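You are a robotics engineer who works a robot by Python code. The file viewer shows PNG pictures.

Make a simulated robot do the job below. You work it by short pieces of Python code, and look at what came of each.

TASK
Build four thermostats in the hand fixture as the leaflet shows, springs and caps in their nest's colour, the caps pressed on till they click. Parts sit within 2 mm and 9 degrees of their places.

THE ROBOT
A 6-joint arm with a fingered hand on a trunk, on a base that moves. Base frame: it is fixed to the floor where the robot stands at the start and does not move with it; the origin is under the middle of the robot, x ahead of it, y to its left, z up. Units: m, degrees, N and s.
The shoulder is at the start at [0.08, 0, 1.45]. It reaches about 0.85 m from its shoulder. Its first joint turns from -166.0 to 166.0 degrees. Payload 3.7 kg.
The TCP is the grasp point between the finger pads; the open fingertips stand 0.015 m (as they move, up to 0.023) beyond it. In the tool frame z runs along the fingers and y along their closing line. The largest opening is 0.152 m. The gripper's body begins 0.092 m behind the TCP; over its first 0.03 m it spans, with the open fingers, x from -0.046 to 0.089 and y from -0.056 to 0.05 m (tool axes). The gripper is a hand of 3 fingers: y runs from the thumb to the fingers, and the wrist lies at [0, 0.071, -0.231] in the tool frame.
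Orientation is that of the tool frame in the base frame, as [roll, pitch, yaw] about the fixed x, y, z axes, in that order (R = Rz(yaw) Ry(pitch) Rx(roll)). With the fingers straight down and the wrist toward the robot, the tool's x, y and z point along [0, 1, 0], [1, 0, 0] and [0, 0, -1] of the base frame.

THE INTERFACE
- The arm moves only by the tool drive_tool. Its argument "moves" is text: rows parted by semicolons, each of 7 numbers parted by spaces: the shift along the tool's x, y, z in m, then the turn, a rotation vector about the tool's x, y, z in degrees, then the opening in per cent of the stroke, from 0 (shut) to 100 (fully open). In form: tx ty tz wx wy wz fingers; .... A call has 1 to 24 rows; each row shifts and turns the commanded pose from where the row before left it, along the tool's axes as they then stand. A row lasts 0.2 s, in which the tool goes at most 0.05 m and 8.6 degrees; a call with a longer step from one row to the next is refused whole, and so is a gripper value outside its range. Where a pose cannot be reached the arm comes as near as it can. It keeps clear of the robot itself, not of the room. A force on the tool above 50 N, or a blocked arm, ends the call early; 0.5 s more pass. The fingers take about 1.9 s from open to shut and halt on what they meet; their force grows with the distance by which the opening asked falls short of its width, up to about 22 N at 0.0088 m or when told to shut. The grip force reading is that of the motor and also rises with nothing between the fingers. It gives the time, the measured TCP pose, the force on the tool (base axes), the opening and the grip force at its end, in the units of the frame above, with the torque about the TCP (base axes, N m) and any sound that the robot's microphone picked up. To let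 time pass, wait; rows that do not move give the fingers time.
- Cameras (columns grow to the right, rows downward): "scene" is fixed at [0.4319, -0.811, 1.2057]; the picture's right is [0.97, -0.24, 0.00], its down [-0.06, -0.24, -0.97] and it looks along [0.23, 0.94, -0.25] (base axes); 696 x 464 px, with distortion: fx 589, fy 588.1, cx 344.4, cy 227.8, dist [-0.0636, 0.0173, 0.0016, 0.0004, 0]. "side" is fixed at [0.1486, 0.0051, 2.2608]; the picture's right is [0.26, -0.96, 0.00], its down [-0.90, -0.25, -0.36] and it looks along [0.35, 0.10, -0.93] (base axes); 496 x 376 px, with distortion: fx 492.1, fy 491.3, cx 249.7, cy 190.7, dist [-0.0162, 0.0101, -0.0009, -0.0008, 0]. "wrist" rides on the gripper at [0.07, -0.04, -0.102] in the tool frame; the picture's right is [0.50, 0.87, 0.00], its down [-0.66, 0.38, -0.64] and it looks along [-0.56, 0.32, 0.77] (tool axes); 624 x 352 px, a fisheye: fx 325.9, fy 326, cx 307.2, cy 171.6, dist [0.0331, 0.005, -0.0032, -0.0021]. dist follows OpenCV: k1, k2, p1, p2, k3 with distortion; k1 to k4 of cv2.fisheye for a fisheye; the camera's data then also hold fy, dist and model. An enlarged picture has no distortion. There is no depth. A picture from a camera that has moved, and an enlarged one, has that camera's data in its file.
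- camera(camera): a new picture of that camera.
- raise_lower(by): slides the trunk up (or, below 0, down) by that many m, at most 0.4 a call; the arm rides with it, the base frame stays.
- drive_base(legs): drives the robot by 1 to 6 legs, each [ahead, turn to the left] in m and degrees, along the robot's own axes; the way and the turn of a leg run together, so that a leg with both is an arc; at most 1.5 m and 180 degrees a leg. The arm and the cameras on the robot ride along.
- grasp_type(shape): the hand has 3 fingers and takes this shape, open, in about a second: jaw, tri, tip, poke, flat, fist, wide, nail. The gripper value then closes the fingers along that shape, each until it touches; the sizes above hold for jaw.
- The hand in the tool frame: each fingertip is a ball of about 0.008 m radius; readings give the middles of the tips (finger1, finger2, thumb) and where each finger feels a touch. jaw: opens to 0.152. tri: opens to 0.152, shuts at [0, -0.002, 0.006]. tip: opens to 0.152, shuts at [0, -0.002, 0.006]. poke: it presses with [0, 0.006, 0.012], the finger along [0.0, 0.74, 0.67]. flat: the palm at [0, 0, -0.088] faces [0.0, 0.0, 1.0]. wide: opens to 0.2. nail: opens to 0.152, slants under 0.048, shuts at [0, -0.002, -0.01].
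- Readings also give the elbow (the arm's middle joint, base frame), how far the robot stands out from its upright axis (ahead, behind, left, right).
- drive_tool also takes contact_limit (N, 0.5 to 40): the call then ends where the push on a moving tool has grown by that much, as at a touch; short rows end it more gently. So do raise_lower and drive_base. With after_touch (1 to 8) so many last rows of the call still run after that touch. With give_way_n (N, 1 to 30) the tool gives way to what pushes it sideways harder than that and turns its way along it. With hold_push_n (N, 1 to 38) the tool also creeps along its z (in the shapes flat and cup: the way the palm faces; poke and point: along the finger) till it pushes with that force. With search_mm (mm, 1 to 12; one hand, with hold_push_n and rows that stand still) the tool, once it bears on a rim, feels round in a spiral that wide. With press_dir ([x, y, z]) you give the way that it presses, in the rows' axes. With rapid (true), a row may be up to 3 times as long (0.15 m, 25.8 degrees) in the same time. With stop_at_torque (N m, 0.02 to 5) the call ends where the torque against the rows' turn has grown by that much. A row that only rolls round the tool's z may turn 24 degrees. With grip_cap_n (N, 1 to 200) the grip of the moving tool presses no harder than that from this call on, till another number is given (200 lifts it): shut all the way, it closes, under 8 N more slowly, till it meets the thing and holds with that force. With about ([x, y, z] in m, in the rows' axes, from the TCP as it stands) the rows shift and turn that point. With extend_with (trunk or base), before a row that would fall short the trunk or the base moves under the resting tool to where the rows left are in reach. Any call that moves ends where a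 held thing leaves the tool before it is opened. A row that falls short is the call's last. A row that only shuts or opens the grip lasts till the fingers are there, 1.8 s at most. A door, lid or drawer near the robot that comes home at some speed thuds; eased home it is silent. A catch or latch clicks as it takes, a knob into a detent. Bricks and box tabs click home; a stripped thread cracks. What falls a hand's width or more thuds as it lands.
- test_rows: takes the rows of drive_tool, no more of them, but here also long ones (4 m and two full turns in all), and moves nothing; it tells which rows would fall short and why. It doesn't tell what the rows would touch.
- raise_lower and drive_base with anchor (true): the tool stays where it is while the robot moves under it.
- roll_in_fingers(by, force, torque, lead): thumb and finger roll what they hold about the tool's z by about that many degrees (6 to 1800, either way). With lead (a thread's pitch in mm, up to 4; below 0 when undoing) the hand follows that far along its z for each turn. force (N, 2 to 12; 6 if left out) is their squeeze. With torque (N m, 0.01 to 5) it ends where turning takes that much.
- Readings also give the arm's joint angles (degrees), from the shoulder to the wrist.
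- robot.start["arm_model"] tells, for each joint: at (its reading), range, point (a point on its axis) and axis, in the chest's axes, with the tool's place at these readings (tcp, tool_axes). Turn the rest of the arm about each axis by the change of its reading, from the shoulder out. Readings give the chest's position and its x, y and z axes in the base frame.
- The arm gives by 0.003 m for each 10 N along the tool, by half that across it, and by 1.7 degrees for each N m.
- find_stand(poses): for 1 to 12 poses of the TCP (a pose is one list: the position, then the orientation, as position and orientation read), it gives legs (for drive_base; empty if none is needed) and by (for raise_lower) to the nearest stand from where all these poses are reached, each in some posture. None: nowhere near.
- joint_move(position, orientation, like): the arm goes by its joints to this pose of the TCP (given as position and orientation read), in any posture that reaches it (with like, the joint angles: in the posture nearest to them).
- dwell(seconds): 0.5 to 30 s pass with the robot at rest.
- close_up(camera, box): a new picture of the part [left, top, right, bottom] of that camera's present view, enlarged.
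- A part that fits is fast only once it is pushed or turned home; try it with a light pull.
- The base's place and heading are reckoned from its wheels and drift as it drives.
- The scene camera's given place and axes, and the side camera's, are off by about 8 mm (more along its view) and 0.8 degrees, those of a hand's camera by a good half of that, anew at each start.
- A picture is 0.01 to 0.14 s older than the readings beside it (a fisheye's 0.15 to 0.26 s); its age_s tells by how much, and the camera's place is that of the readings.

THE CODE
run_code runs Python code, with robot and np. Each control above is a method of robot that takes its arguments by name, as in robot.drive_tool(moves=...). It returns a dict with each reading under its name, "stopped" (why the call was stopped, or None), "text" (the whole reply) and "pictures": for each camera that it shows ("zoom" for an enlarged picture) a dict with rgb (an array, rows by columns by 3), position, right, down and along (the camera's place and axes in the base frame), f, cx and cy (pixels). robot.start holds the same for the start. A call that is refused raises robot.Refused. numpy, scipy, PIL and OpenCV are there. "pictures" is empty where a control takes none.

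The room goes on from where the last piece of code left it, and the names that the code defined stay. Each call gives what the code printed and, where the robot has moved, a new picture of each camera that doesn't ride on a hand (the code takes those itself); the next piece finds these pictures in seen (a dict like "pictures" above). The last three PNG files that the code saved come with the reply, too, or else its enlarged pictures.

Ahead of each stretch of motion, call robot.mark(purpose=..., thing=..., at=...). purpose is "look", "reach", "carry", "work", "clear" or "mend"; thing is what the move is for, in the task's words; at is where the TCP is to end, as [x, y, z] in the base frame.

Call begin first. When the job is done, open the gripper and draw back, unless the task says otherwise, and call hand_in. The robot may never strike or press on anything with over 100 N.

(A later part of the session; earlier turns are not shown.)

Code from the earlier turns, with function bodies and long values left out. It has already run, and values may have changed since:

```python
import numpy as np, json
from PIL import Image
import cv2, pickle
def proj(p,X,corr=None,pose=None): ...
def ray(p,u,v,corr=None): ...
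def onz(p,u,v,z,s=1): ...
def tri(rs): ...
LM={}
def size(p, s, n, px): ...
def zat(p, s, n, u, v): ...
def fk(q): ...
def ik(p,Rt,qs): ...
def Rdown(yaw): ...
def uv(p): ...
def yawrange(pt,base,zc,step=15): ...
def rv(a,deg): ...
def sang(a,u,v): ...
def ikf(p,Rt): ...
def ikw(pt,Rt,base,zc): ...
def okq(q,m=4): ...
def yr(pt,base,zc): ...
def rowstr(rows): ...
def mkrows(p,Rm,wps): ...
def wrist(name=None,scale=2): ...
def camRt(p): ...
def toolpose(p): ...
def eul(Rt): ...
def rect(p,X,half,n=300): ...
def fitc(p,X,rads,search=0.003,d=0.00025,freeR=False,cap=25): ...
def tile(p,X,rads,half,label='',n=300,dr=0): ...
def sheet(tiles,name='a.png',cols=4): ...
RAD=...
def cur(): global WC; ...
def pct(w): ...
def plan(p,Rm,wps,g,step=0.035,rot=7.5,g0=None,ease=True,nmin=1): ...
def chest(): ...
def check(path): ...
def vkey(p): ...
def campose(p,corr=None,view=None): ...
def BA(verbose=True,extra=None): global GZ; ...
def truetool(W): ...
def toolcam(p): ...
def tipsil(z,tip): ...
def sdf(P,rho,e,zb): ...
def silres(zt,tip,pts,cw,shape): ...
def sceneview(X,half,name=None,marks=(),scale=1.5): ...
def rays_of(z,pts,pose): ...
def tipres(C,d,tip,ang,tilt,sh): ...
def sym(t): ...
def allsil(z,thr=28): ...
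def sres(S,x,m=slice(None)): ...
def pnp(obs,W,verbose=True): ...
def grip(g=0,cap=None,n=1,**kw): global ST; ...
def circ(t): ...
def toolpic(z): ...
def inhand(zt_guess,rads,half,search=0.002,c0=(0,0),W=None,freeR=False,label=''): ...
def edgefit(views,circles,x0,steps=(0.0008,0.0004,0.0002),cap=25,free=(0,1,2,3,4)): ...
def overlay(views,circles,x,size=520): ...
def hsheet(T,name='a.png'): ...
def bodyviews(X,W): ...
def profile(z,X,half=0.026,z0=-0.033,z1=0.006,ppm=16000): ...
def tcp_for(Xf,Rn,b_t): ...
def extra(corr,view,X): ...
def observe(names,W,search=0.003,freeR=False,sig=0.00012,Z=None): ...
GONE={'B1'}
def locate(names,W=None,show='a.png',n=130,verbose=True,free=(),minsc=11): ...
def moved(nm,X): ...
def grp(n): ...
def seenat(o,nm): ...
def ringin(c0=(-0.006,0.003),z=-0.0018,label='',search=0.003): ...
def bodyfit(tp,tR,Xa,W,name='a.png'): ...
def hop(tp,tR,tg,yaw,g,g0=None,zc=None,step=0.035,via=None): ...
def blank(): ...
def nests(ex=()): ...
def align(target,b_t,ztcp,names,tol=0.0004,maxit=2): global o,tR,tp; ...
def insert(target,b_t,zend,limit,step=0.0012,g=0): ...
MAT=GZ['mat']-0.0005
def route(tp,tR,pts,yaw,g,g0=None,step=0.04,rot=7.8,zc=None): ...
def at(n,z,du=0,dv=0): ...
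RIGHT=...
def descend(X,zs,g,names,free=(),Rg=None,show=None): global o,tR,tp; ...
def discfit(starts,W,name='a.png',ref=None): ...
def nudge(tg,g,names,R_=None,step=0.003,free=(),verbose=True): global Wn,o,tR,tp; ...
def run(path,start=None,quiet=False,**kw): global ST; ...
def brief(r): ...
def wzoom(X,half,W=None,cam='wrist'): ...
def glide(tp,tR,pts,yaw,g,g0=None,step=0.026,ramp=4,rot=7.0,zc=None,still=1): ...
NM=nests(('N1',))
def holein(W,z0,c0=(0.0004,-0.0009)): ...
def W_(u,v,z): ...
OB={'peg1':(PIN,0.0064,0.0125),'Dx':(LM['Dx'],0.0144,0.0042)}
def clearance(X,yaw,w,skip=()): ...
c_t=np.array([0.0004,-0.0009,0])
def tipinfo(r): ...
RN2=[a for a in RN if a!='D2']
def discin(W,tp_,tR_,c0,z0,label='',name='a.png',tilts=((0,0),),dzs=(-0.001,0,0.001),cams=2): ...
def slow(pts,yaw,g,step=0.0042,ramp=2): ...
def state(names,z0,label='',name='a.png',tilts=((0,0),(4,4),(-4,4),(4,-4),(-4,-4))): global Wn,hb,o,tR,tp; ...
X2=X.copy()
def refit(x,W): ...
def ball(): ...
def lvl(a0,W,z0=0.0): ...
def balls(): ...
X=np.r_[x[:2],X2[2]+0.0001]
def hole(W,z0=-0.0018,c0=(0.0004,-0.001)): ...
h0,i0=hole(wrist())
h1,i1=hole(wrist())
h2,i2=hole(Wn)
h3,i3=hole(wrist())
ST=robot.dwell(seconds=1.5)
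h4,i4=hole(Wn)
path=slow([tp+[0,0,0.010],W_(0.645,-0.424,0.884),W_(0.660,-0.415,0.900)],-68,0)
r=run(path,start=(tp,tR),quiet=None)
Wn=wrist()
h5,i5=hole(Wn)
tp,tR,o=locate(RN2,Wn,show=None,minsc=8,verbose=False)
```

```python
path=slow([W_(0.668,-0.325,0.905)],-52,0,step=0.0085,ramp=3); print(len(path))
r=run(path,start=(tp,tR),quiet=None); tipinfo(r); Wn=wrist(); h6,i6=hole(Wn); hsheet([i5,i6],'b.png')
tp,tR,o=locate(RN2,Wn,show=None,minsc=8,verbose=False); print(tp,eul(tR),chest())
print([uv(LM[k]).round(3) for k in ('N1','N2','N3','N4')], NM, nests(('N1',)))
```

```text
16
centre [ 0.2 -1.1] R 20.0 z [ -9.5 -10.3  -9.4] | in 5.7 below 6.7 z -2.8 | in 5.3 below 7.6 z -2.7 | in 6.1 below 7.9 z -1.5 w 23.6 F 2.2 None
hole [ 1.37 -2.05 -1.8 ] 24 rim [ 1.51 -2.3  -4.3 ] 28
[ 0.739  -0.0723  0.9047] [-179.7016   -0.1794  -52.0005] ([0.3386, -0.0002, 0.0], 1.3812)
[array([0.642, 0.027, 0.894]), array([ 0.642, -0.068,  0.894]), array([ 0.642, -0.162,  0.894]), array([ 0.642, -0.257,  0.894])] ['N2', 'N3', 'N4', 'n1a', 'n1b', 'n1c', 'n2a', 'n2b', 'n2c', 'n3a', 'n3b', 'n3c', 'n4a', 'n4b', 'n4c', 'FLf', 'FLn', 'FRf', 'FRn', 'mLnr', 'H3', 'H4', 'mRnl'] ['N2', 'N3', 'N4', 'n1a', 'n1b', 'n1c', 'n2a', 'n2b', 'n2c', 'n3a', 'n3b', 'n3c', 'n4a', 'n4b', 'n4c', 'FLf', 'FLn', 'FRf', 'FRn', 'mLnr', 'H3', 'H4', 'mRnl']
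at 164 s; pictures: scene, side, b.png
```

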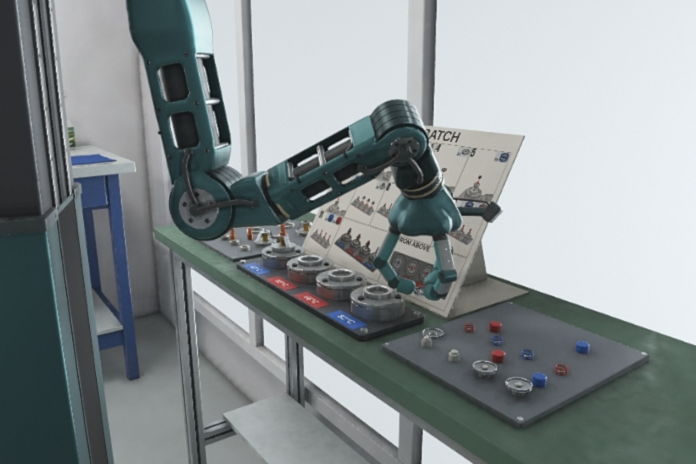

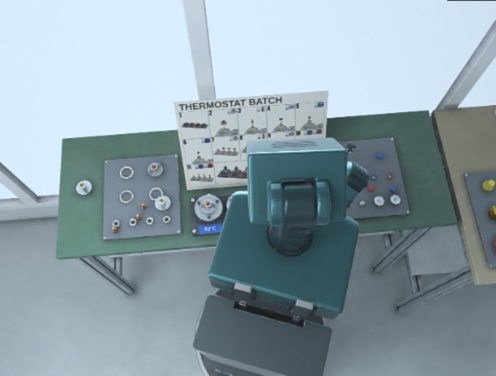

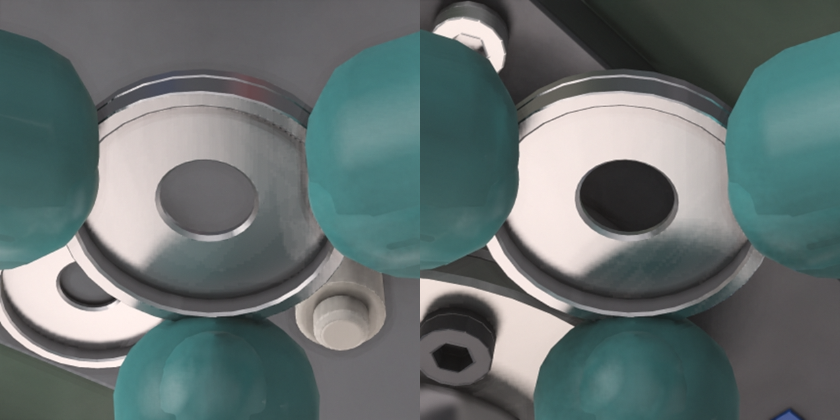

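```python
b_t=np.array([0.0002,-0.0014,0.0015]); Rg=Rdown(-5); tg=LM['P1']+[0,0,0.004]-Rg@b_t
path=slow([W_(0.668,-0.148,0.924)],-32,0,step=0.009,ramp=3); print(len(path))
r=run(path,start=(tp,tR),quiet=None); tipinfo(r); Wn=wrist(); h7,i7=hole(Wn)
N1N=nests(('N1',))+['T1','P1']
tp,tR,o=locate(N1N,Wn,show=None,minsc=8,free=('T1','P1'))
assert r['stopped'] is None and np.linalg.norm(h7-h6)<0.0004
path=slow([W_(0.664,-0.05,tg[2]+0.001),tg],-5,0,step=0.009,ramp=3); print(len(path))
r=run(path,start=(tp,tR),quiet=None); tipinfo(r); Wn=wrist(); h8,i8=hole(Wn); hsheet([i6,i7,i8],'b.png')
tp,tR,o=locate(N1N,Wn,show=None,minsc=8,free=('T1','P1')); print((tp-tg)*1000)
x=discin(Wn,tp,tR,b_t[:2],0.0012,'held',dzs=(-0.0005,0.0005)); print('hole-pin',(x[:3]-LM['P1'])*1000)
```

```text
25
centre [ 0.2 -1.1] R 20.0 z [ -9.5 -10.3  -9.4] | in 5.0 below 7.0 z -2.5 | in 5.7 below 7.9 z -2.4 | in 6.4 below 7.4 z -2.0 w 23.6 F 1.5 None
hole [ 1.37 -2.06 -1.8 ] 23 rim [ 1.49 -2.08 -4.3 ] 28
tool [0.6776 0.0955 0.9234] [179.93  -0.   -32.14] vs reading [-0.4  2.5  0.7] resid {'N2': (0.0, -0.0), 'N3': (0.1, -0.0), 'N4': (-0.0, 0.1), 'n1a': (0.0, -0.0), 'n2a': (-0.1, 0.1), 'n2c': (-0.1, 0.1), 'n3a': (-0.0, -0.1), 'n3b': (0.2, 0.0), 'n4b': (0.0, -0.1), 'n4c': (-0.0, 0.0), 'FLn': (-0.0, -0.2), 'FRn': (0.0, 0.1), 'H3': (0.1, -0.0), 'mRnl': (-0.0, -0.0)}
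25
centre [ 0.2 -1.1] R 20.0 z [ -9.5 -10.3  -9.4] | in 6.3 below 6.3 z -3.2 | in 5.9 below 7.0 z -3.3 | in 5.8 below 7.7 z -1.7 w 23.6 F 1.9 None
hole [ 1.48 -2.54 -1.8 ] 22 rim [ 1.54 -2.11 -4.3 ] 26
tool [0.5914 0.2482 0.9438] [-179.87    0.33   -4.77] vs reading [ 0.  -0.8  0.7] resid {'N2': (-0.1, 0.0), 'N3': (-0.0, 0.1), 'n1b': (0.1, 0.0), 'n1c': (0.2, 0.0), 'n2b': (-0.0, -0.0), 'n2c': (-0.1, 0.1), 'n3a': (-0.0, -0.0), 'n3b': (0.1, -0.0), 'n3c': (-0.0, -0.1), 'FLf': (-0.0, -0.0), 'FRn': (-0.0, 0.1), 'H3': (-0.0, 0.0), 'H4': (-0.0, 0.0), 'T1': (0.2, 0.2), 'P1': (-0.6, -0.0)}
[ 0.2731 -1.1951 -0.016 ]
held bottom centre in tool [ 0.6 -2.   1.4] tilt [-1.6 -0.8] 92.1
held bottom centre in tool [ 0.6 -2.   1.4] tilt [-1.6 -0.8] 92.1
hole-pin [ 0.6647 -0.6219  4.0569]
at 174 s; pictures: scene, side, b.png, a.png
```

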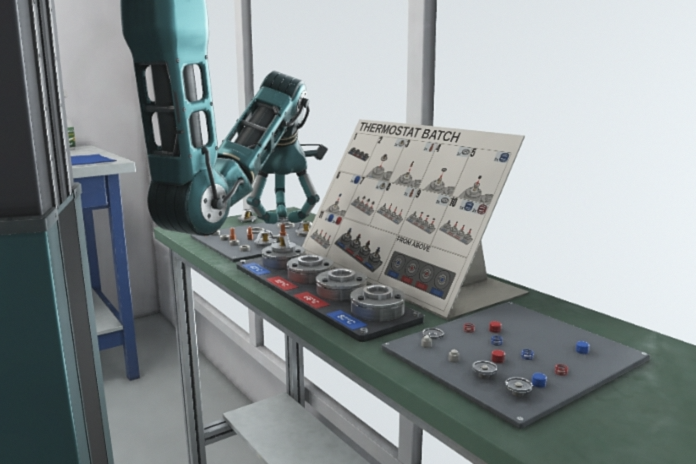

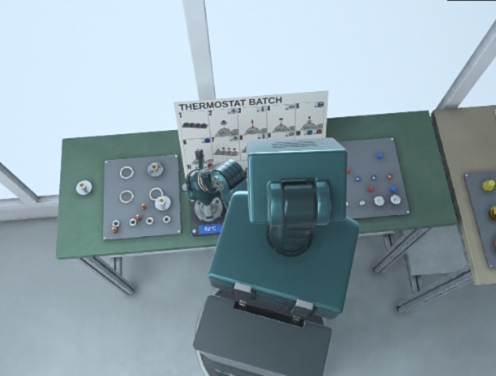

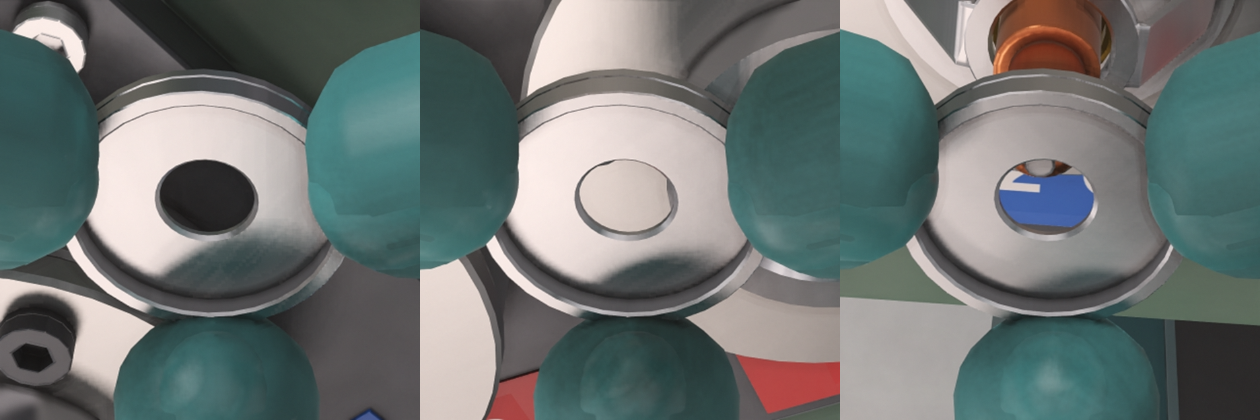

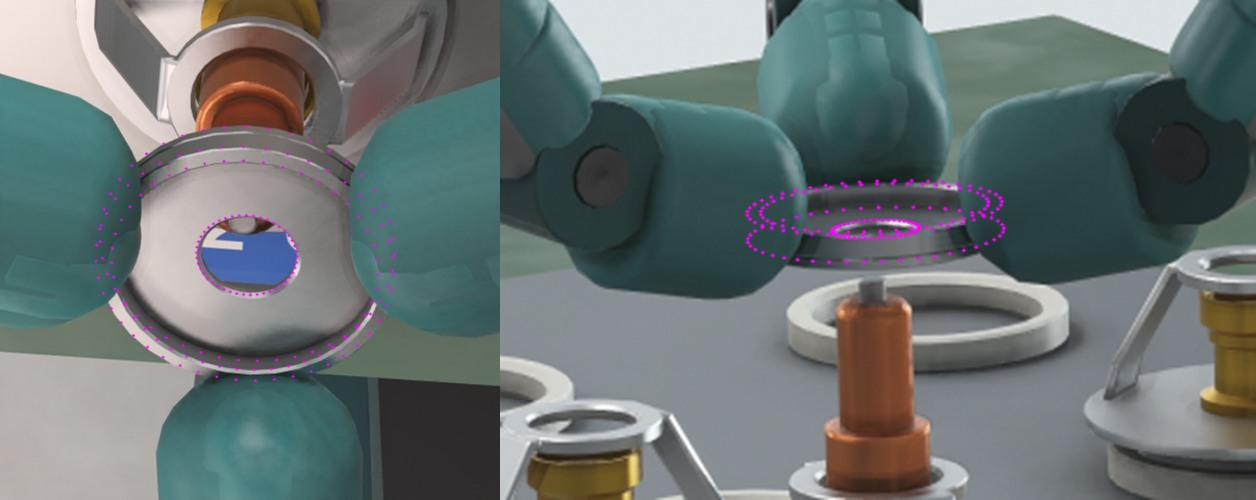

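```python
def pinoff(W,Xh,Xp):
    """pin top and held hole as both cameras see them"""
    zw=wzoom(Xh,0.016,W); zc_=wzoom(Xh,0.016,cam='scene'); hsheet([cv2.resize(zw['rgb'],(560,560)),cv2.resize(zc_['rgb'],(846,560))])
e=np.array([-0.0003,0.0002,0])
r=run([(tp+e+[0,0,dz],tR,0) for dz in (-0.0015,-0.0035,-0.0052,-0.0056,-0.0056)],start=(tp,tR),quiet=None); tipinfo(r)
Wn=wrist(); tp,tR,o=locate(N1N,Wn,show=None,minsc=8,free=('T1','P1'))
x=discin(Wn,tp,tR,b_t[:2],0.0012,'held',name=None,dzs=(-0.0005,0.0005)); print('hole-pin',(x[:3]-LM['P1'])*1000); pinoff(Wn,x[:3],None)
```

```text
centre [ 0.2 -1.1] R 20.0 z [ -9.5 -10.3  -9.4] | in 5.2 below 6.3 z -3.2 | in 4.9 below 6.9 z -3.4 | in 5.7 below 7.0 z -2.4 w 23.6 F 1.9 None
tool [0.5907 0.2492 0.9392] [-179.96   -0.15   -4.8 ] vs reading [-0.4  0.8  2.4] resid {'N2': (-0.0, -0.0), 'N3': (-0.0, 0.1), 'n1a': (-1.3, -1.4), 'n1b': (0.1, 0.0), 'n1c': (0.1, 0.0), 'n2b': (-0.0, -0.0), 'n2c': (-0.1, 0.1), 'n3a': (-0.0, -0.0), 'n3b': (0.1, -0.1), 'n3c': (-0.0, -0.0), 'FLf': (-0.0, -0.0), 'FRn': (-0.0, 0.0), 'H3': (-0.0, 0.0), 'H4': (-0.0, -0.0), 'T1': (0.2, 0.2), 'P1': (0.3, 0.1)}
held bottom centre in tool [-0.1 -1.7  2.4] tilt [-1.9 -0.5] 91.8
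held bottom centre in tool [ 0.1 -2.   1.7] tilt [-9.8  2. ] 79.5
hole-pin [-0.8114  0.139  -1.4637]
at 175 s; pictures: scene, side, a.png
```

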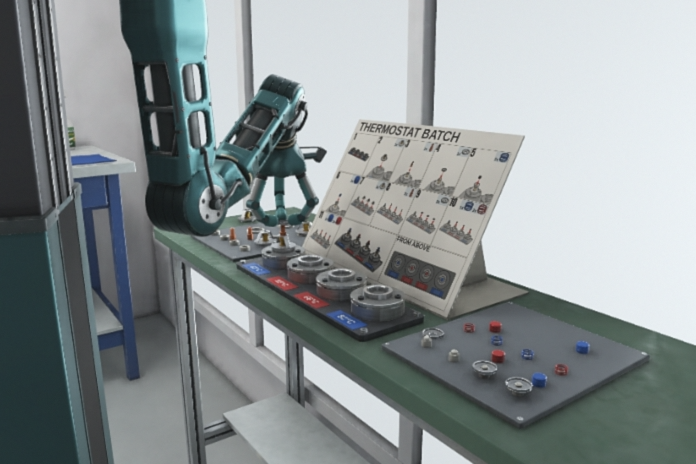

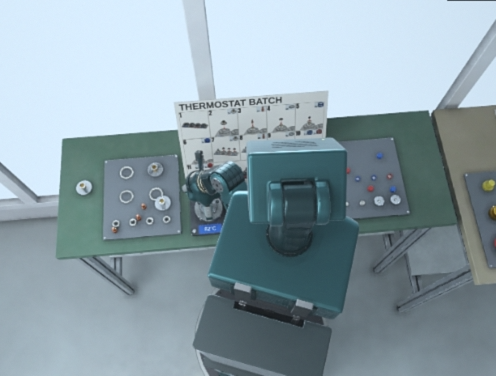

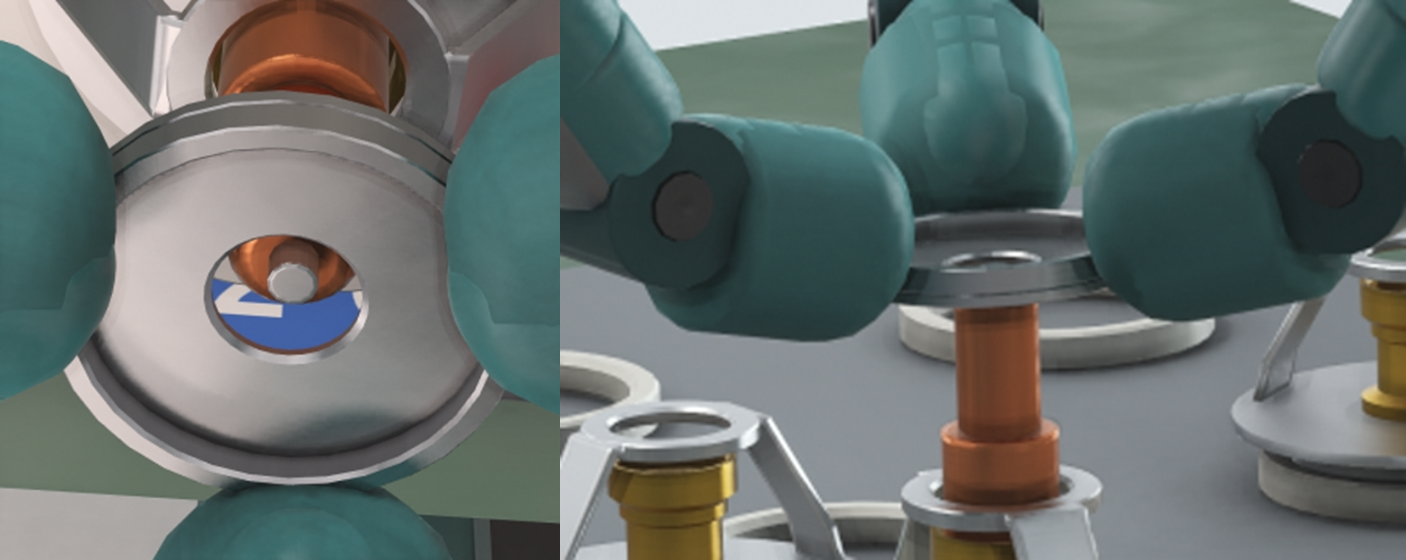

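```python
e=np.array([0.0002,-0.0001,0]); zend=LM['T1'][2]+0.0058+0.0015+0.0002; D_=tp[2]-zend; print(D_)
zs=[0.001,0.0022,0.0036,0.0055,0.008,0.0105,0.013,D_-0.0012,D_,D_]
r=run([(tp+e-[0,0,dz],tR,0) for dz in zs],start=(tp,tR),contact_limit=2.0,quiet=None); tipinfo(r); print(r['contact_force'])
Wn=wrist(); tp,tR,o=locate(N1N,Wn,show=None,minsc=8,free=('T1','P1')); print('tcp over ring',(tp-LM['T1'])*1000)
pinoff(Wn,LM['T1']+[0,0,0.008],None)
```

```text
0.016797273307811778
STOPPED stopped in row 10: the force on the tool changed by as much as was asked; the commanded pose now lies on the row's line, as far along as the tool got
centre [ 0.2 -1.1] R 20.0 z [ -9.5 -10.3  -9.4] | in 5.4 below 5.8 z -3.7 | in 5.9 below 7.0 z -3.3 | in 7.3 below 6.2 z -3.2 w 23.9 F 2.0 stopped in row 10: the force on the tool changed by as much as was asked; the commanded pose now lies on the row's line, as far along as the tool got
[0.0, -0.2, 0.3]
tool [0.59   0.2485 0.9222] [-179.94   -0.14   -4.79] vs reading [0.6 0.9 0.4] resid {'N2': (-0.0, -0.1), 'N3': (0.0, 0.1), 'n1b': (0.0, 0.0), 'n1c': (-0.1, 0.0), 'n2b': (0.0, -0.0), 'n2c': (-0.1, 0.0), 'n3a': (0.0, -0.0), 'n3c': (0.0, -0.0), 'FLf': (0.0, -0.0), 'H3': (0.0, -0.0), 'H4': (0.1, 0.0), 'T1': (-0.3, 0.8), 'P1': (-0.3, -0.2)}
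tcp over ring [-1.6021 -1.7803  7.283 ]
at 178 s; pictures: scene, side, a.png
```

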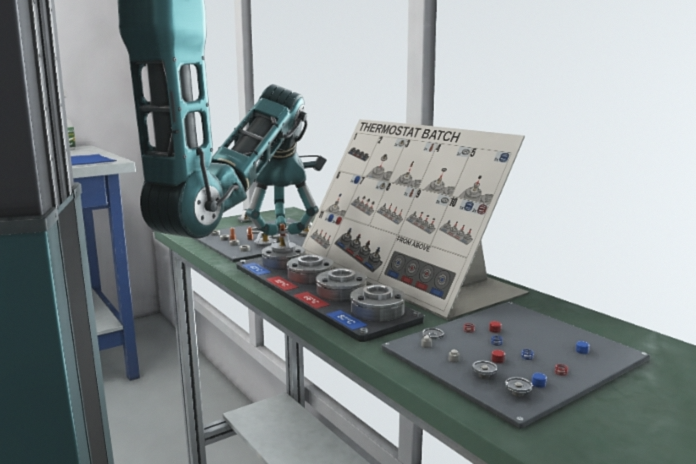

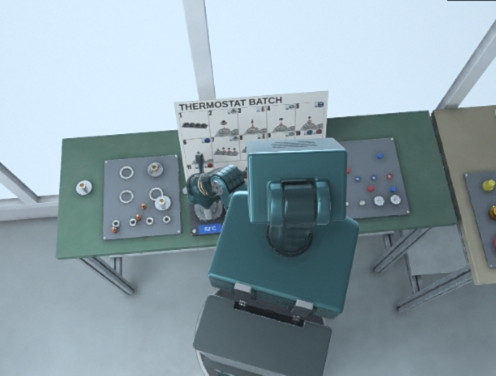

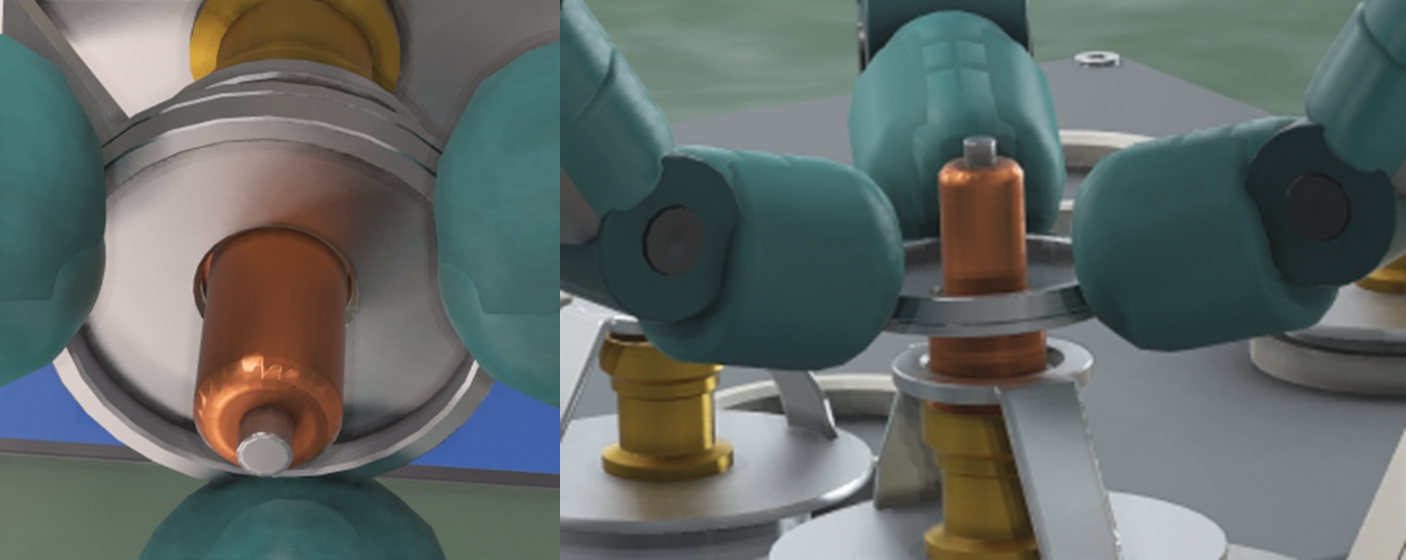

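```python
GONE.add('D2'); RN=[a for a in RIGHT if a not in ('D1','D2')]; OB['peg2']=(X2.copy(),0.0064,0.0125); OB.pop('D2',None)
G=pct(0.035); GS=pct(0.023); X=LM['S3']; Rg=Rdown(-70); tg=np.r_[(X-Rg@c_t)[:2],MAT+0.0165]
robot.mark(purpose='clear',thing='valve disc (first)',at=list(tp+[0,0,0.025]))
pre=[(tp+[0.0004,0.0003,0],tR,G)]*3+[(tp+[0.0006,0.0004,dz],tR,G) for dz in (0.005,0.015,0.024)]
r=run(pre,start=(tp,tR),quiet=None); Wn=wrist(); tp,tR,o=locate(N1N,Wn,show=None,minsc=8,free=('T1','P1'))
zc_=wzoom(LM['T1']+[0,0,0.008],0.022,cam='scene'); Image.fromarray(profile(zc_,LM['T1'],half=0.02,z0=-0.008,z1=0.028)).save('b.png')
path,bad=glide(tp,tR,[at('N1',0.946,0,-0.03),at('N2',0.935,0.005),at('N4',0.915,0.015),np.r_[at('S3',0,0,0.03)[:2],0.890],tg],-70,GS,g0=G,step=0.04,ramp=2); print(len(path)); assert not bad
robot.mark(purpose='reach',thing='blue spring (first)',at=list(np.r_[tg[:2],MAT]))
r=run(path,start=(tp,tR),quiet=None); tipinfo(r); Wn=wrist(); tp,tR,o=locate(RN,Wn,show='c.png',minsc=8,free=('S3',)); print((tp-tg)*1000)
zw=wzoom(X,0.03,Wn); zc_=wzoom(X,0.03,cam='scene'); hsheet([cv2.resize(zw['rgb'],(560,560)),cv2.resize(zc_['rgb'],(846,560))])
```

```text
tool [0.59   0.2493 0.9445] [-179.87   -0.24   -4.78] vs reading [-0.3 -0.4 -0.6] resid {'N2': (-0.1, 0.0), 'N3': (-0.0, 0.1), 'n1a': (0.3, -1.3), 'n1b': (0.0, 0.0), 'n1c': (0.2, 0.0), 'n2b': (-0.0, -0.0), 'n2c': (-0.1, 0.1), 'n3a': (-0.0, -0.0), 'n3b': (0.1, -0.0), 'n3c': (0.0, -0.1), 'FLf': (0.0, -0.0), 'FRn': (-0.0, 0.1), 'H3': (0.0, 0.0), 'H4': (-0.0, -0.0), 'T1': (0.9, 0.3), 'P1': (-0.3, -0.4)}
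17
centre [-0.6  0.2] R 20.1 z [ -9.4 -10.   -9.7] w 23.3 F 0.0 None
tool [ 0.827  -0.206   0.8767] [179.78  -0.13 -69.82] vs reading [-1.9  2.4  0.8] resid {'D3': (-0.3, 0.1), 'D4': (-0.2, -0.3), 'S1': (0.2, -0.3), 'S2': (0.3, -0.2), 'S3': (0.2, -0.1), 'S4': (0.0, 0.0), 'CR1': (0.1, 0.3), 'CR2': (-0.5, 0.1), 'CB2': (-0.8, -0.3), 'mRnl': (0.0, -0.1), 'mRnr': (0.3, 0.0), 'mRfl': (0.0, -0.1), 'FRf': (-0.0, -0.0), 'FRn': (-0.1, -0.1)}
[0.1369 1.1595 2.1582]
at 184 s; pictures: scene, side, b.png, c.png, a.png
```

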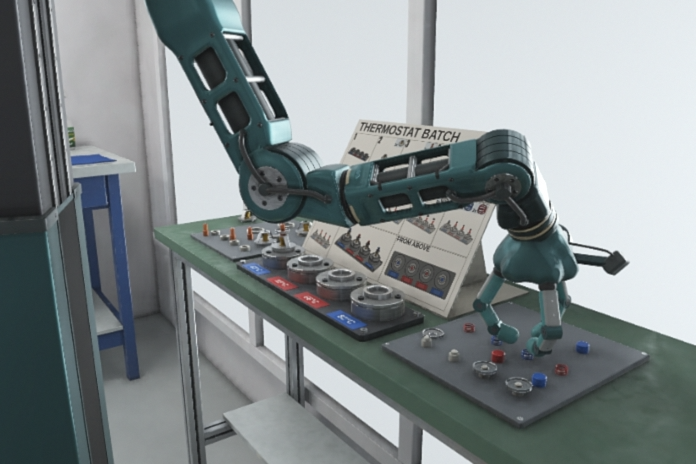

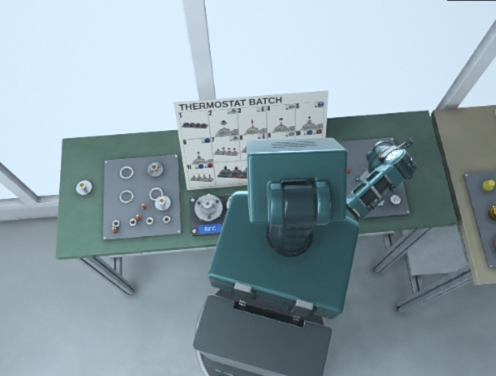

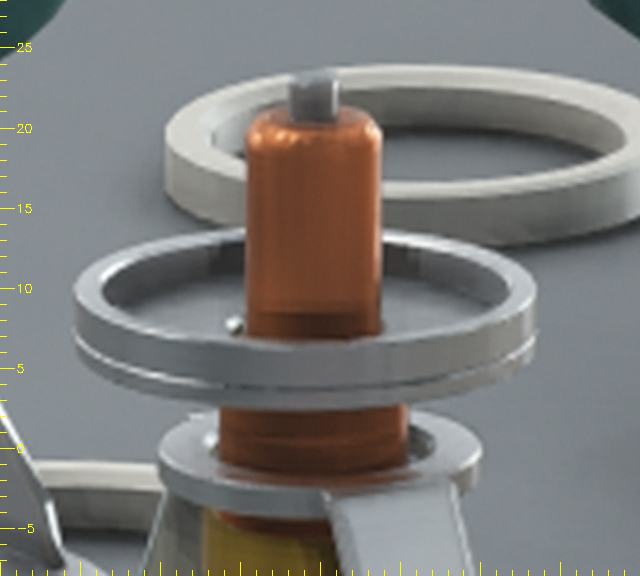

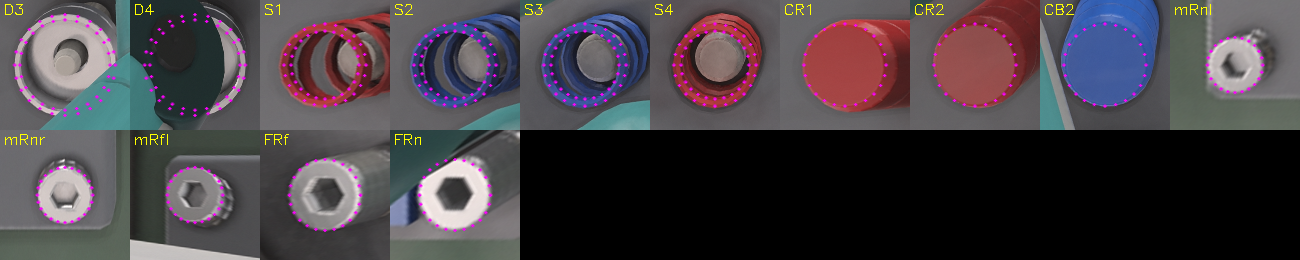

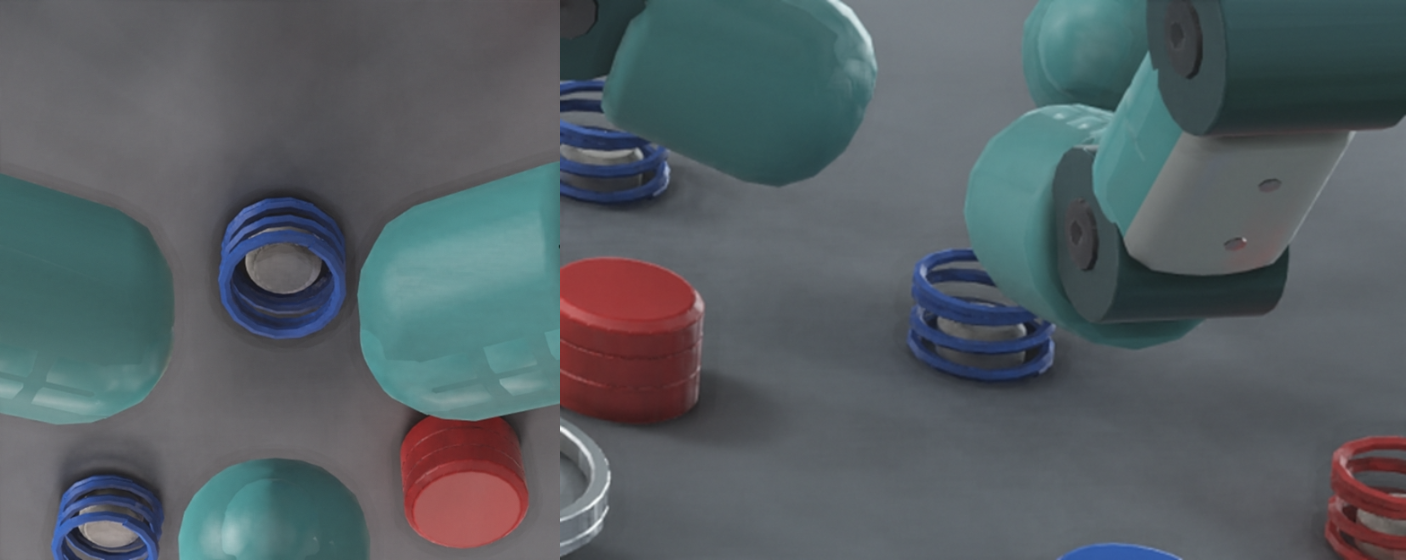

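```python
RAD['C']=[(0.0070,0.0002,0)]
def sink(name,names,G,zs=(0.004,),touch=True,off=(0,0)):
    """down round a part on the right mat, centred by the wrist camera, till the tips touch"""
    global tp,tR,o,Wn,X
    X=seenat(o,name) if name in o else LM[name]
    for z in zs:
        tg=np.r_[(X-tR@c_t)[:2]+off,MAT+z]
        r=run(plan(tp,tR,[(np.r_[tg[:2],tg[2]+0.55*(tp[2]-tg[2])],tR),(tg,tR)],G,step=0.0055)+[(tg,tR,G)],start=(tp,tR),quiet=None)
        Wn=wrist(); tp,tR,o=locate(names,Wn,show=None,minsc=8,free=(name,),verbose=False)
        if name in o: X=seenat(o,name)
        print('centre-part',((tp+tR@c_t-X)*1000)[:2],'over mat %.1f'%((tp[2]-MAT)*1000),r['contact_force'])
    if touch:
        e=(X-tR@c_t-tp)[:2]; e=e*0.7 if np.hypot(*e)>0.0006 else 0*e; tg=np.r_[tp[:2]+e,MAT]
        r=run([(tg+[0,0,dz],tR,G) for dz in (0.0015,0,-0.0008,-0.0008)],start=(tp,tR),quiet=None); tipinfo(r)
        Wn=wrist(); tp,tR,o=locate(names,Wn,show=None,minsc=8,free=(name,),verbose=False)
        if name in o: X=seenat(o,name)
        print('centre-part',((tp+tR@c_t-X)*1000)[:2],'over mat %.1f'%((tp[2]-MAT)*1000),r['contact_force'])
def two(Xv,half=0.02,name='a.png'):
    zw=wzoom(Xv,half,Wn); zc_=wzoom(Xv,half,cam='scene'); hsheet([cv2.resize(zw['rgb'],(520,520)),cv2.resize(zc_['rgb'],(786,520))],name)
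c_t=np.array([0.0002,-0.0006,0])
sink('S3',RN,GS); two(X)
```

```text
centre-part [0.8445 1.3694] over mat 4.5 [0.7, 0.3, 0.6]
centre [-0.6  0.2] R 20.1 z [ -9.4 -10.   -9.7] | in 0.5 below 7.1 z -2.3 | in 1.6 below 7.7 z -2.3 | none w 23.6 F 0.1 None
centre-part [0.4327 0.0646] over mat -1.3 [0.4, -0.1, 1.0]
at 186 s; pictures: scene, side, a.png
```

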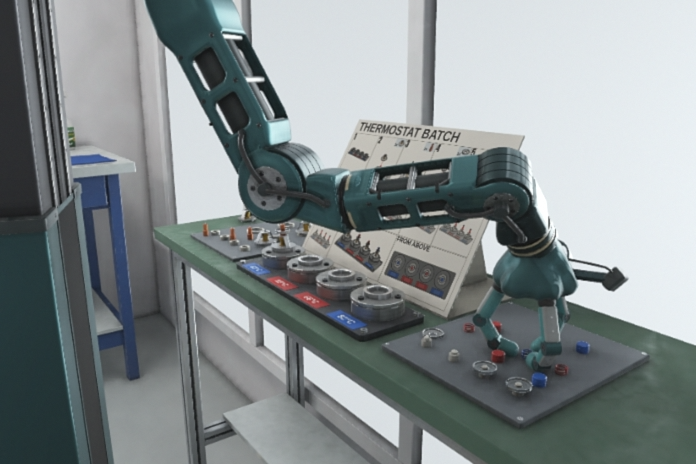

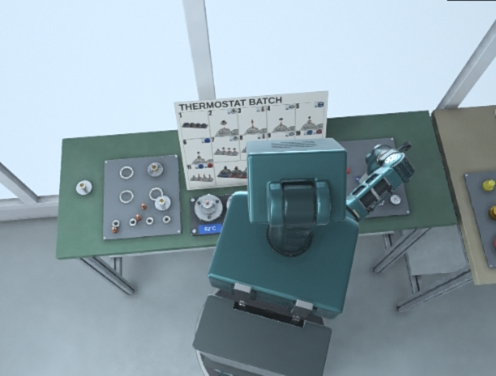

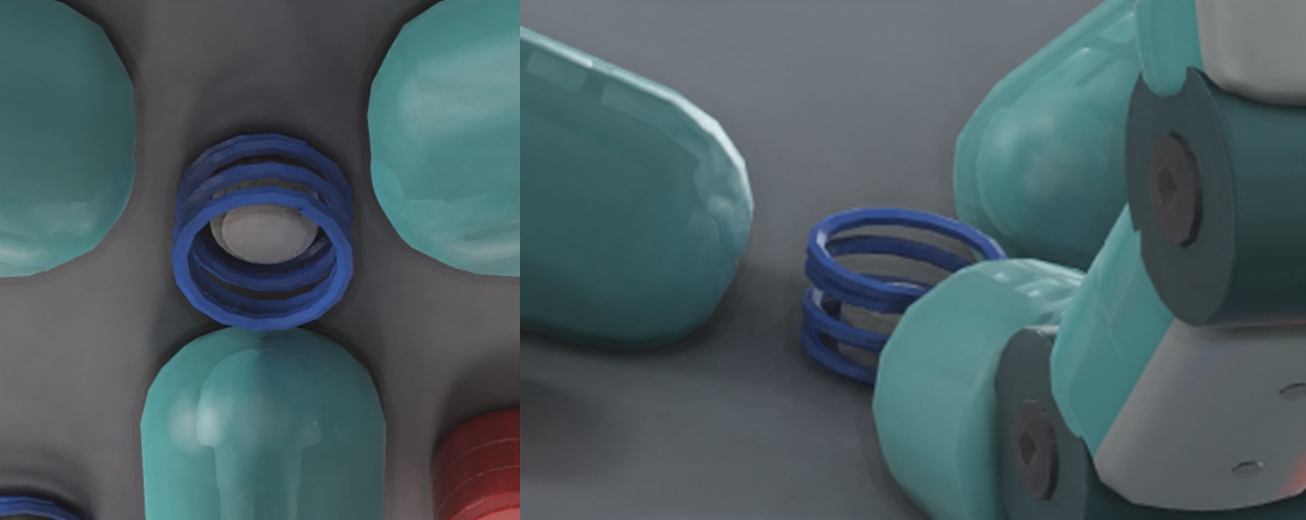

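```python
SM=[(0.0070,0.0075,(0,1)),(0.0058,0.0075,(0,))]
def topin(W,z0,rads,half=0.014,c0=(0.0002,-0.0006)):
    tp_,tR_=truetool(W); z=wzoom(tp_+tR_@np.r_[c0,z0],half,W); zt=toolcam(z)
    Xf,sc,dr=fitc(zt,np.r_[c0,z0],rads,search=0.0035); im=z['rgb'].copy(); th=np.radians(np.arange(0,360,10))
    for q in proj(zt,Xf+np.c_[rads[0][0]*np.cos(th),rads[0][0]*np.sin(th),0*th]): cv2.circle(im,(int(q[0]*16),int(q[1]*16)),20,(255,255,0),-1,cv2.LINE_AA,4)
    print('top',(Xf*1000).round(2),round(float(sc))); return Xf,cv2.resize(im,(420,420))
SR=[(0.0070,0,0),(0.0058,0,0)]
robot.mark(purpose='work',thing='blue spring (first): grip',at=list(tp))
r=grip(0,1.5,n=3); tipinfo(r); h0,i0=topin(wrist(),-0.0088,SR)
robot.mark(purpose='carry',thing='blue spring (first)',at=list(LM['T1']+[0,0,0.011]))
r=run([(tp+[0,0,dz],tR,0) for dz in (0.001,0.002,0.003,0.0036,0.0036,0.0036)],start=(tp,tR),quiet=None); tipinfo(r); Wn=wrist(); h1,i1=topin(Wn,-0.0088,SR)
hsheet([i0,i1],'b.png'); tp,tR,o=locate([a for a in RN if a!='S3'],Wn,show=None,minsc=8,verbose=False); print((tp[2]-MAT)*1000); two(X)
```

```text
t: 187.5 | contact_force: [0.1, 0.6, 0.8] | mean force: [-0.04, -0.14, 1.76] | grip_width: 0.0126 | grip_force: 1.4 | fingertips: [[0.0126, 0.0068, -0.0108], [-0.0123, 0.0074, -0.0106], [-0.0001, -0.0148, -0.0095]] | touch: [[0.0069, 0.0048, -0.0086], [-0.0076, 0.0051, -0.0074], [-0.0013, -0.007, -0.0105]]
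centre [-0.  -0.3] R 14.5 z [-10.8 -10.6  -9.5] | in 6.0 below 2.2 z -8.6 | in 5.2 below 3.2 z -7.4 | in 7.9 below -1.0 z -10.5 w 12.6 F 1.4 None
top [-0.27 -0.85 -8.8 ] 31
centre [-0.1 -0.3] R 14.5 z [-10.8  -9.3  -9.5] | in 8.5 below 2.0 z -8.8 | in 6.3 below -0.8 z -10.1 | in 8.1 below -0.9 z -10.4 w 12.6 F 1.7 None
top [-0.29 -0.82 -8.8 ] 31
1.0616366404996302
at 189 s; pictures: scene, side, b.png, a.png
```

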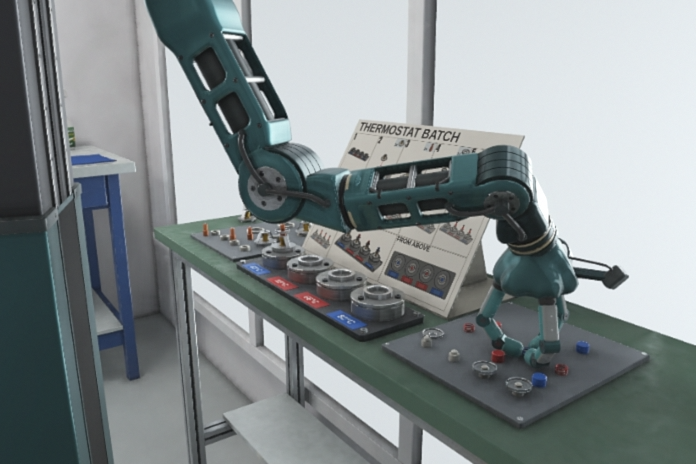

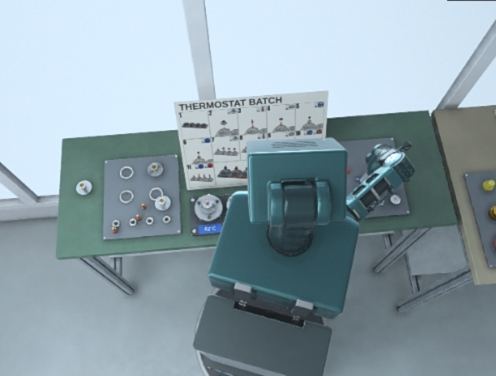

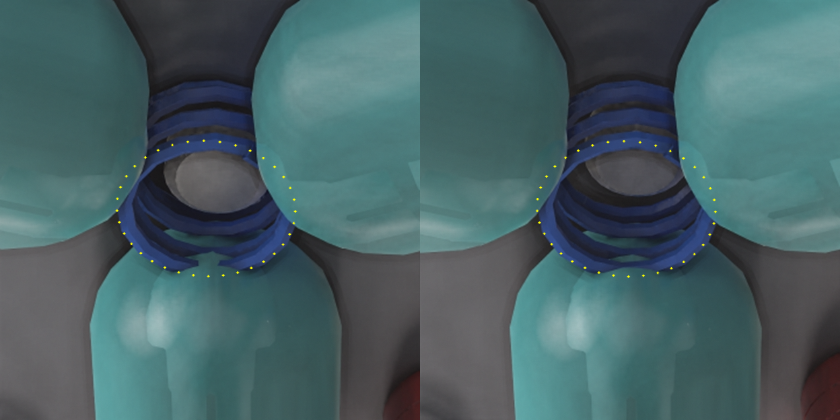

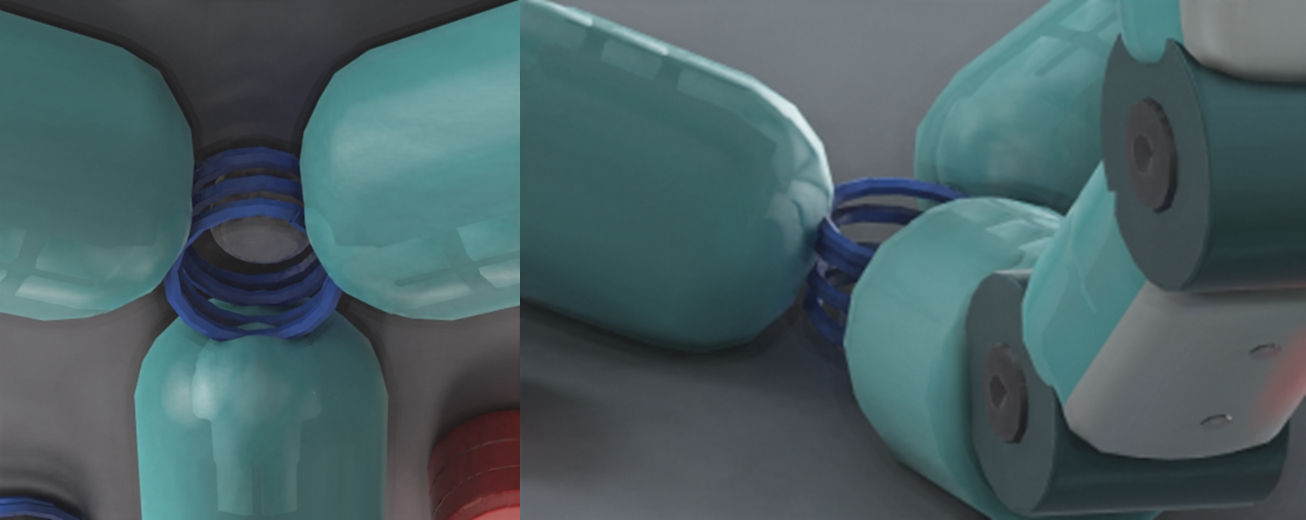

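```python
ST=robot.dwell(seconds=2.0); tipinfo(ST); Wn=wrist(); h2,i2=topin(Wn,-0.0088,SR); hsheet([i1,i2],'b.png')
```

```text
centre [-0.1 -0.3] R 14.5 z [-10.8  -9.3  -9.5] | in 8.0 below 1.3 z -9.5 | in 6.9 below 0.6 z -8.7 | in 8.1 below -0.1 z -9.6 w 12.7 F 2.0 None
top [-0.29 -0.78 -8.8 ] 32
at 191 s; pictures: scene, side, b.png
```

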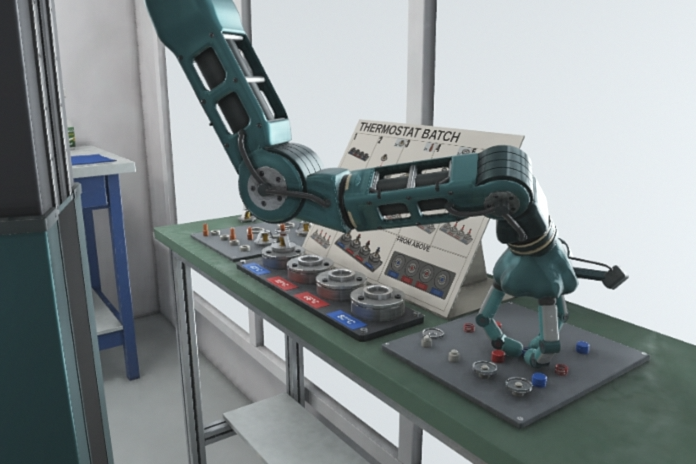

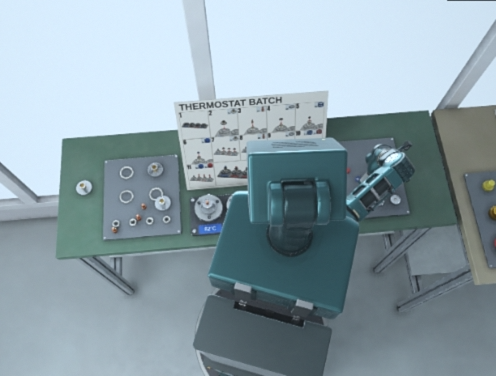

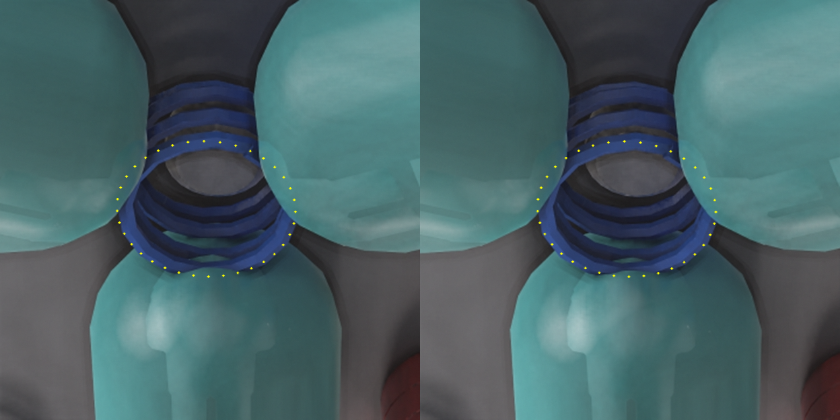

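```python
RN=[a for a in RN if a!='S3']; GONE.add('S3'); OB['pegS3']=(OB.pop('S3')[0],0.0043,0.0033)
path=slow([tp+[0,0,0.018],W_(0.685,-0.44,0.892),W_(0.668,-0.325,0.905)],-52,0,step=0.013,ramp=4); print(len(path))
r=run(path,start=(tp,tR),quiet=None); tipinfo(r); Wn=wrist(); h3,i3=topin(Wn,-0.0088,SR); hsheet([i2,i3],'b.png')
tp,tR,o=locate(RN,Wn,show=None,minsc=8,verbose=False); print(tp,eul(tR))
```

```text
20
centre [ 0.  -0.3] R 14.5 z [-10.8 -10.9  -9.5] | in 9.0 below 0.7 z -10.1 | in 6.9 below 1.2 z -9.7 | in 7.3 below -0.8 z -10.3 w 13.4 F 1.7 None
top [-0.35 -0.71 -8.8 ] 32
[ 0.7397 -0.0712  0.9064] [-179.8518    0.0809  -52.0895]
at 196 s; pictures: scene, side, b.png
```

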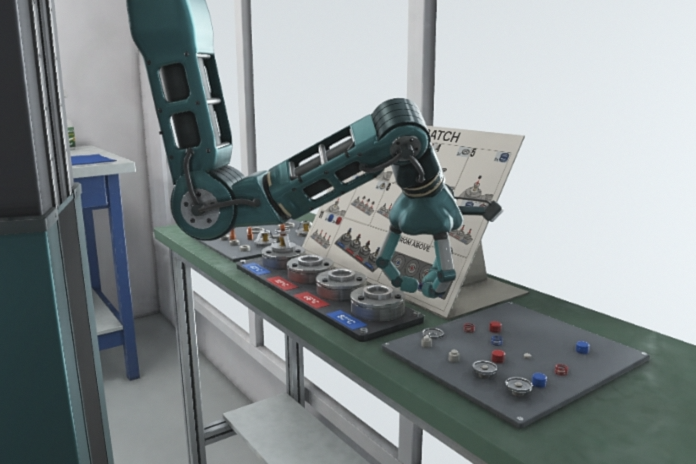

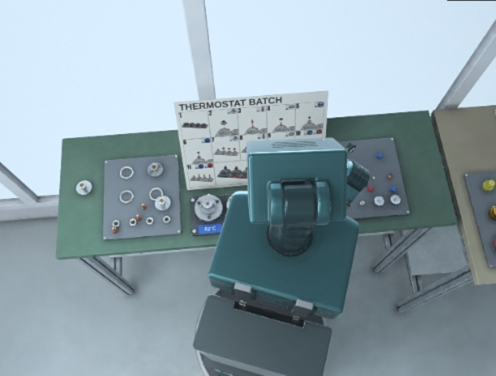

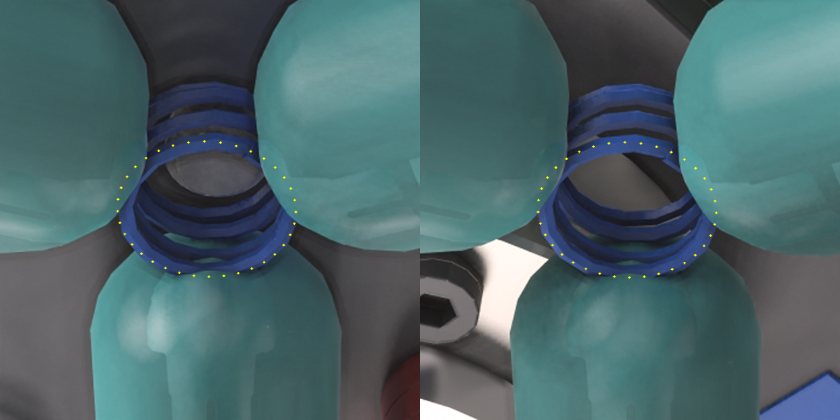

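```python
b_t=np.array([0.0,-0.0008,-0.0017]); Rg=Rdown(-5); tg=LM['P1']+[0,0,0.006]-Rg@b_t
path=slow([W_(0.668,-0.148,0.928),W_(0.662,-0.05,tg[2]+0.001),tg],-5,0,step=0.0195,ramp=4); print(len(path))
r=run(path,start=(tp,tR),quiet=None); tipinfo(r); Wn=wrist(); h4,i4=topin(Wn,-0.0088,SR); hsheet([i3,i4],'b.png')
tp,tR,o=locate(N1N,Wn,show=None,minsc=8,free=('T1','P1')); print((tp-tg)*1000); two(LM['P1']+[0,0,0.004],0.016)
```

```text
24
centre [-0.1 -0.3] R 14.5 z [-10.8  -9.8  -9.5] | in 8.4 below 1.5 z -9.3 | in 7.6 below 0.5 z -9.3 | in 8.0 below 1.0 z -8.5 w 13.1 F 1.3 None
top [ 0.13 -0.93 -8.8 ] 32
tool [0.5926 0.2478 0.9429] [-179.87   -0.06   -5.15] vs reading [0.8 1.7 0.5] resid {'N2': (-0.1, -0.0), 'N3': (0.0, 0.1), 'n1a': (-0.0, 0.5), 'n1b': (0.1, 0.0), 'n1c': (0.1, 0.0), 'n2b': (-0.0, -0.0), 'n2c': (-0.1, 0.1), 'n3a': (-0.0, -0.0), 'n3b': (0.1, -0.0), 'n3c': (-0.0, -0.1), 'FLf': (-0.0, -0.0), 'FRn': (-0.0, 0.1), 'H3': (-0.0, 0.0), 'H4': (-0.1, -0.0), 'T1': (0.7, 0.7), 'P1': (0.1, 1.7)}
[ 1.1969 -2.213   0.2648]
at 201 s; pictures: scene, side, b.png, a.png
```

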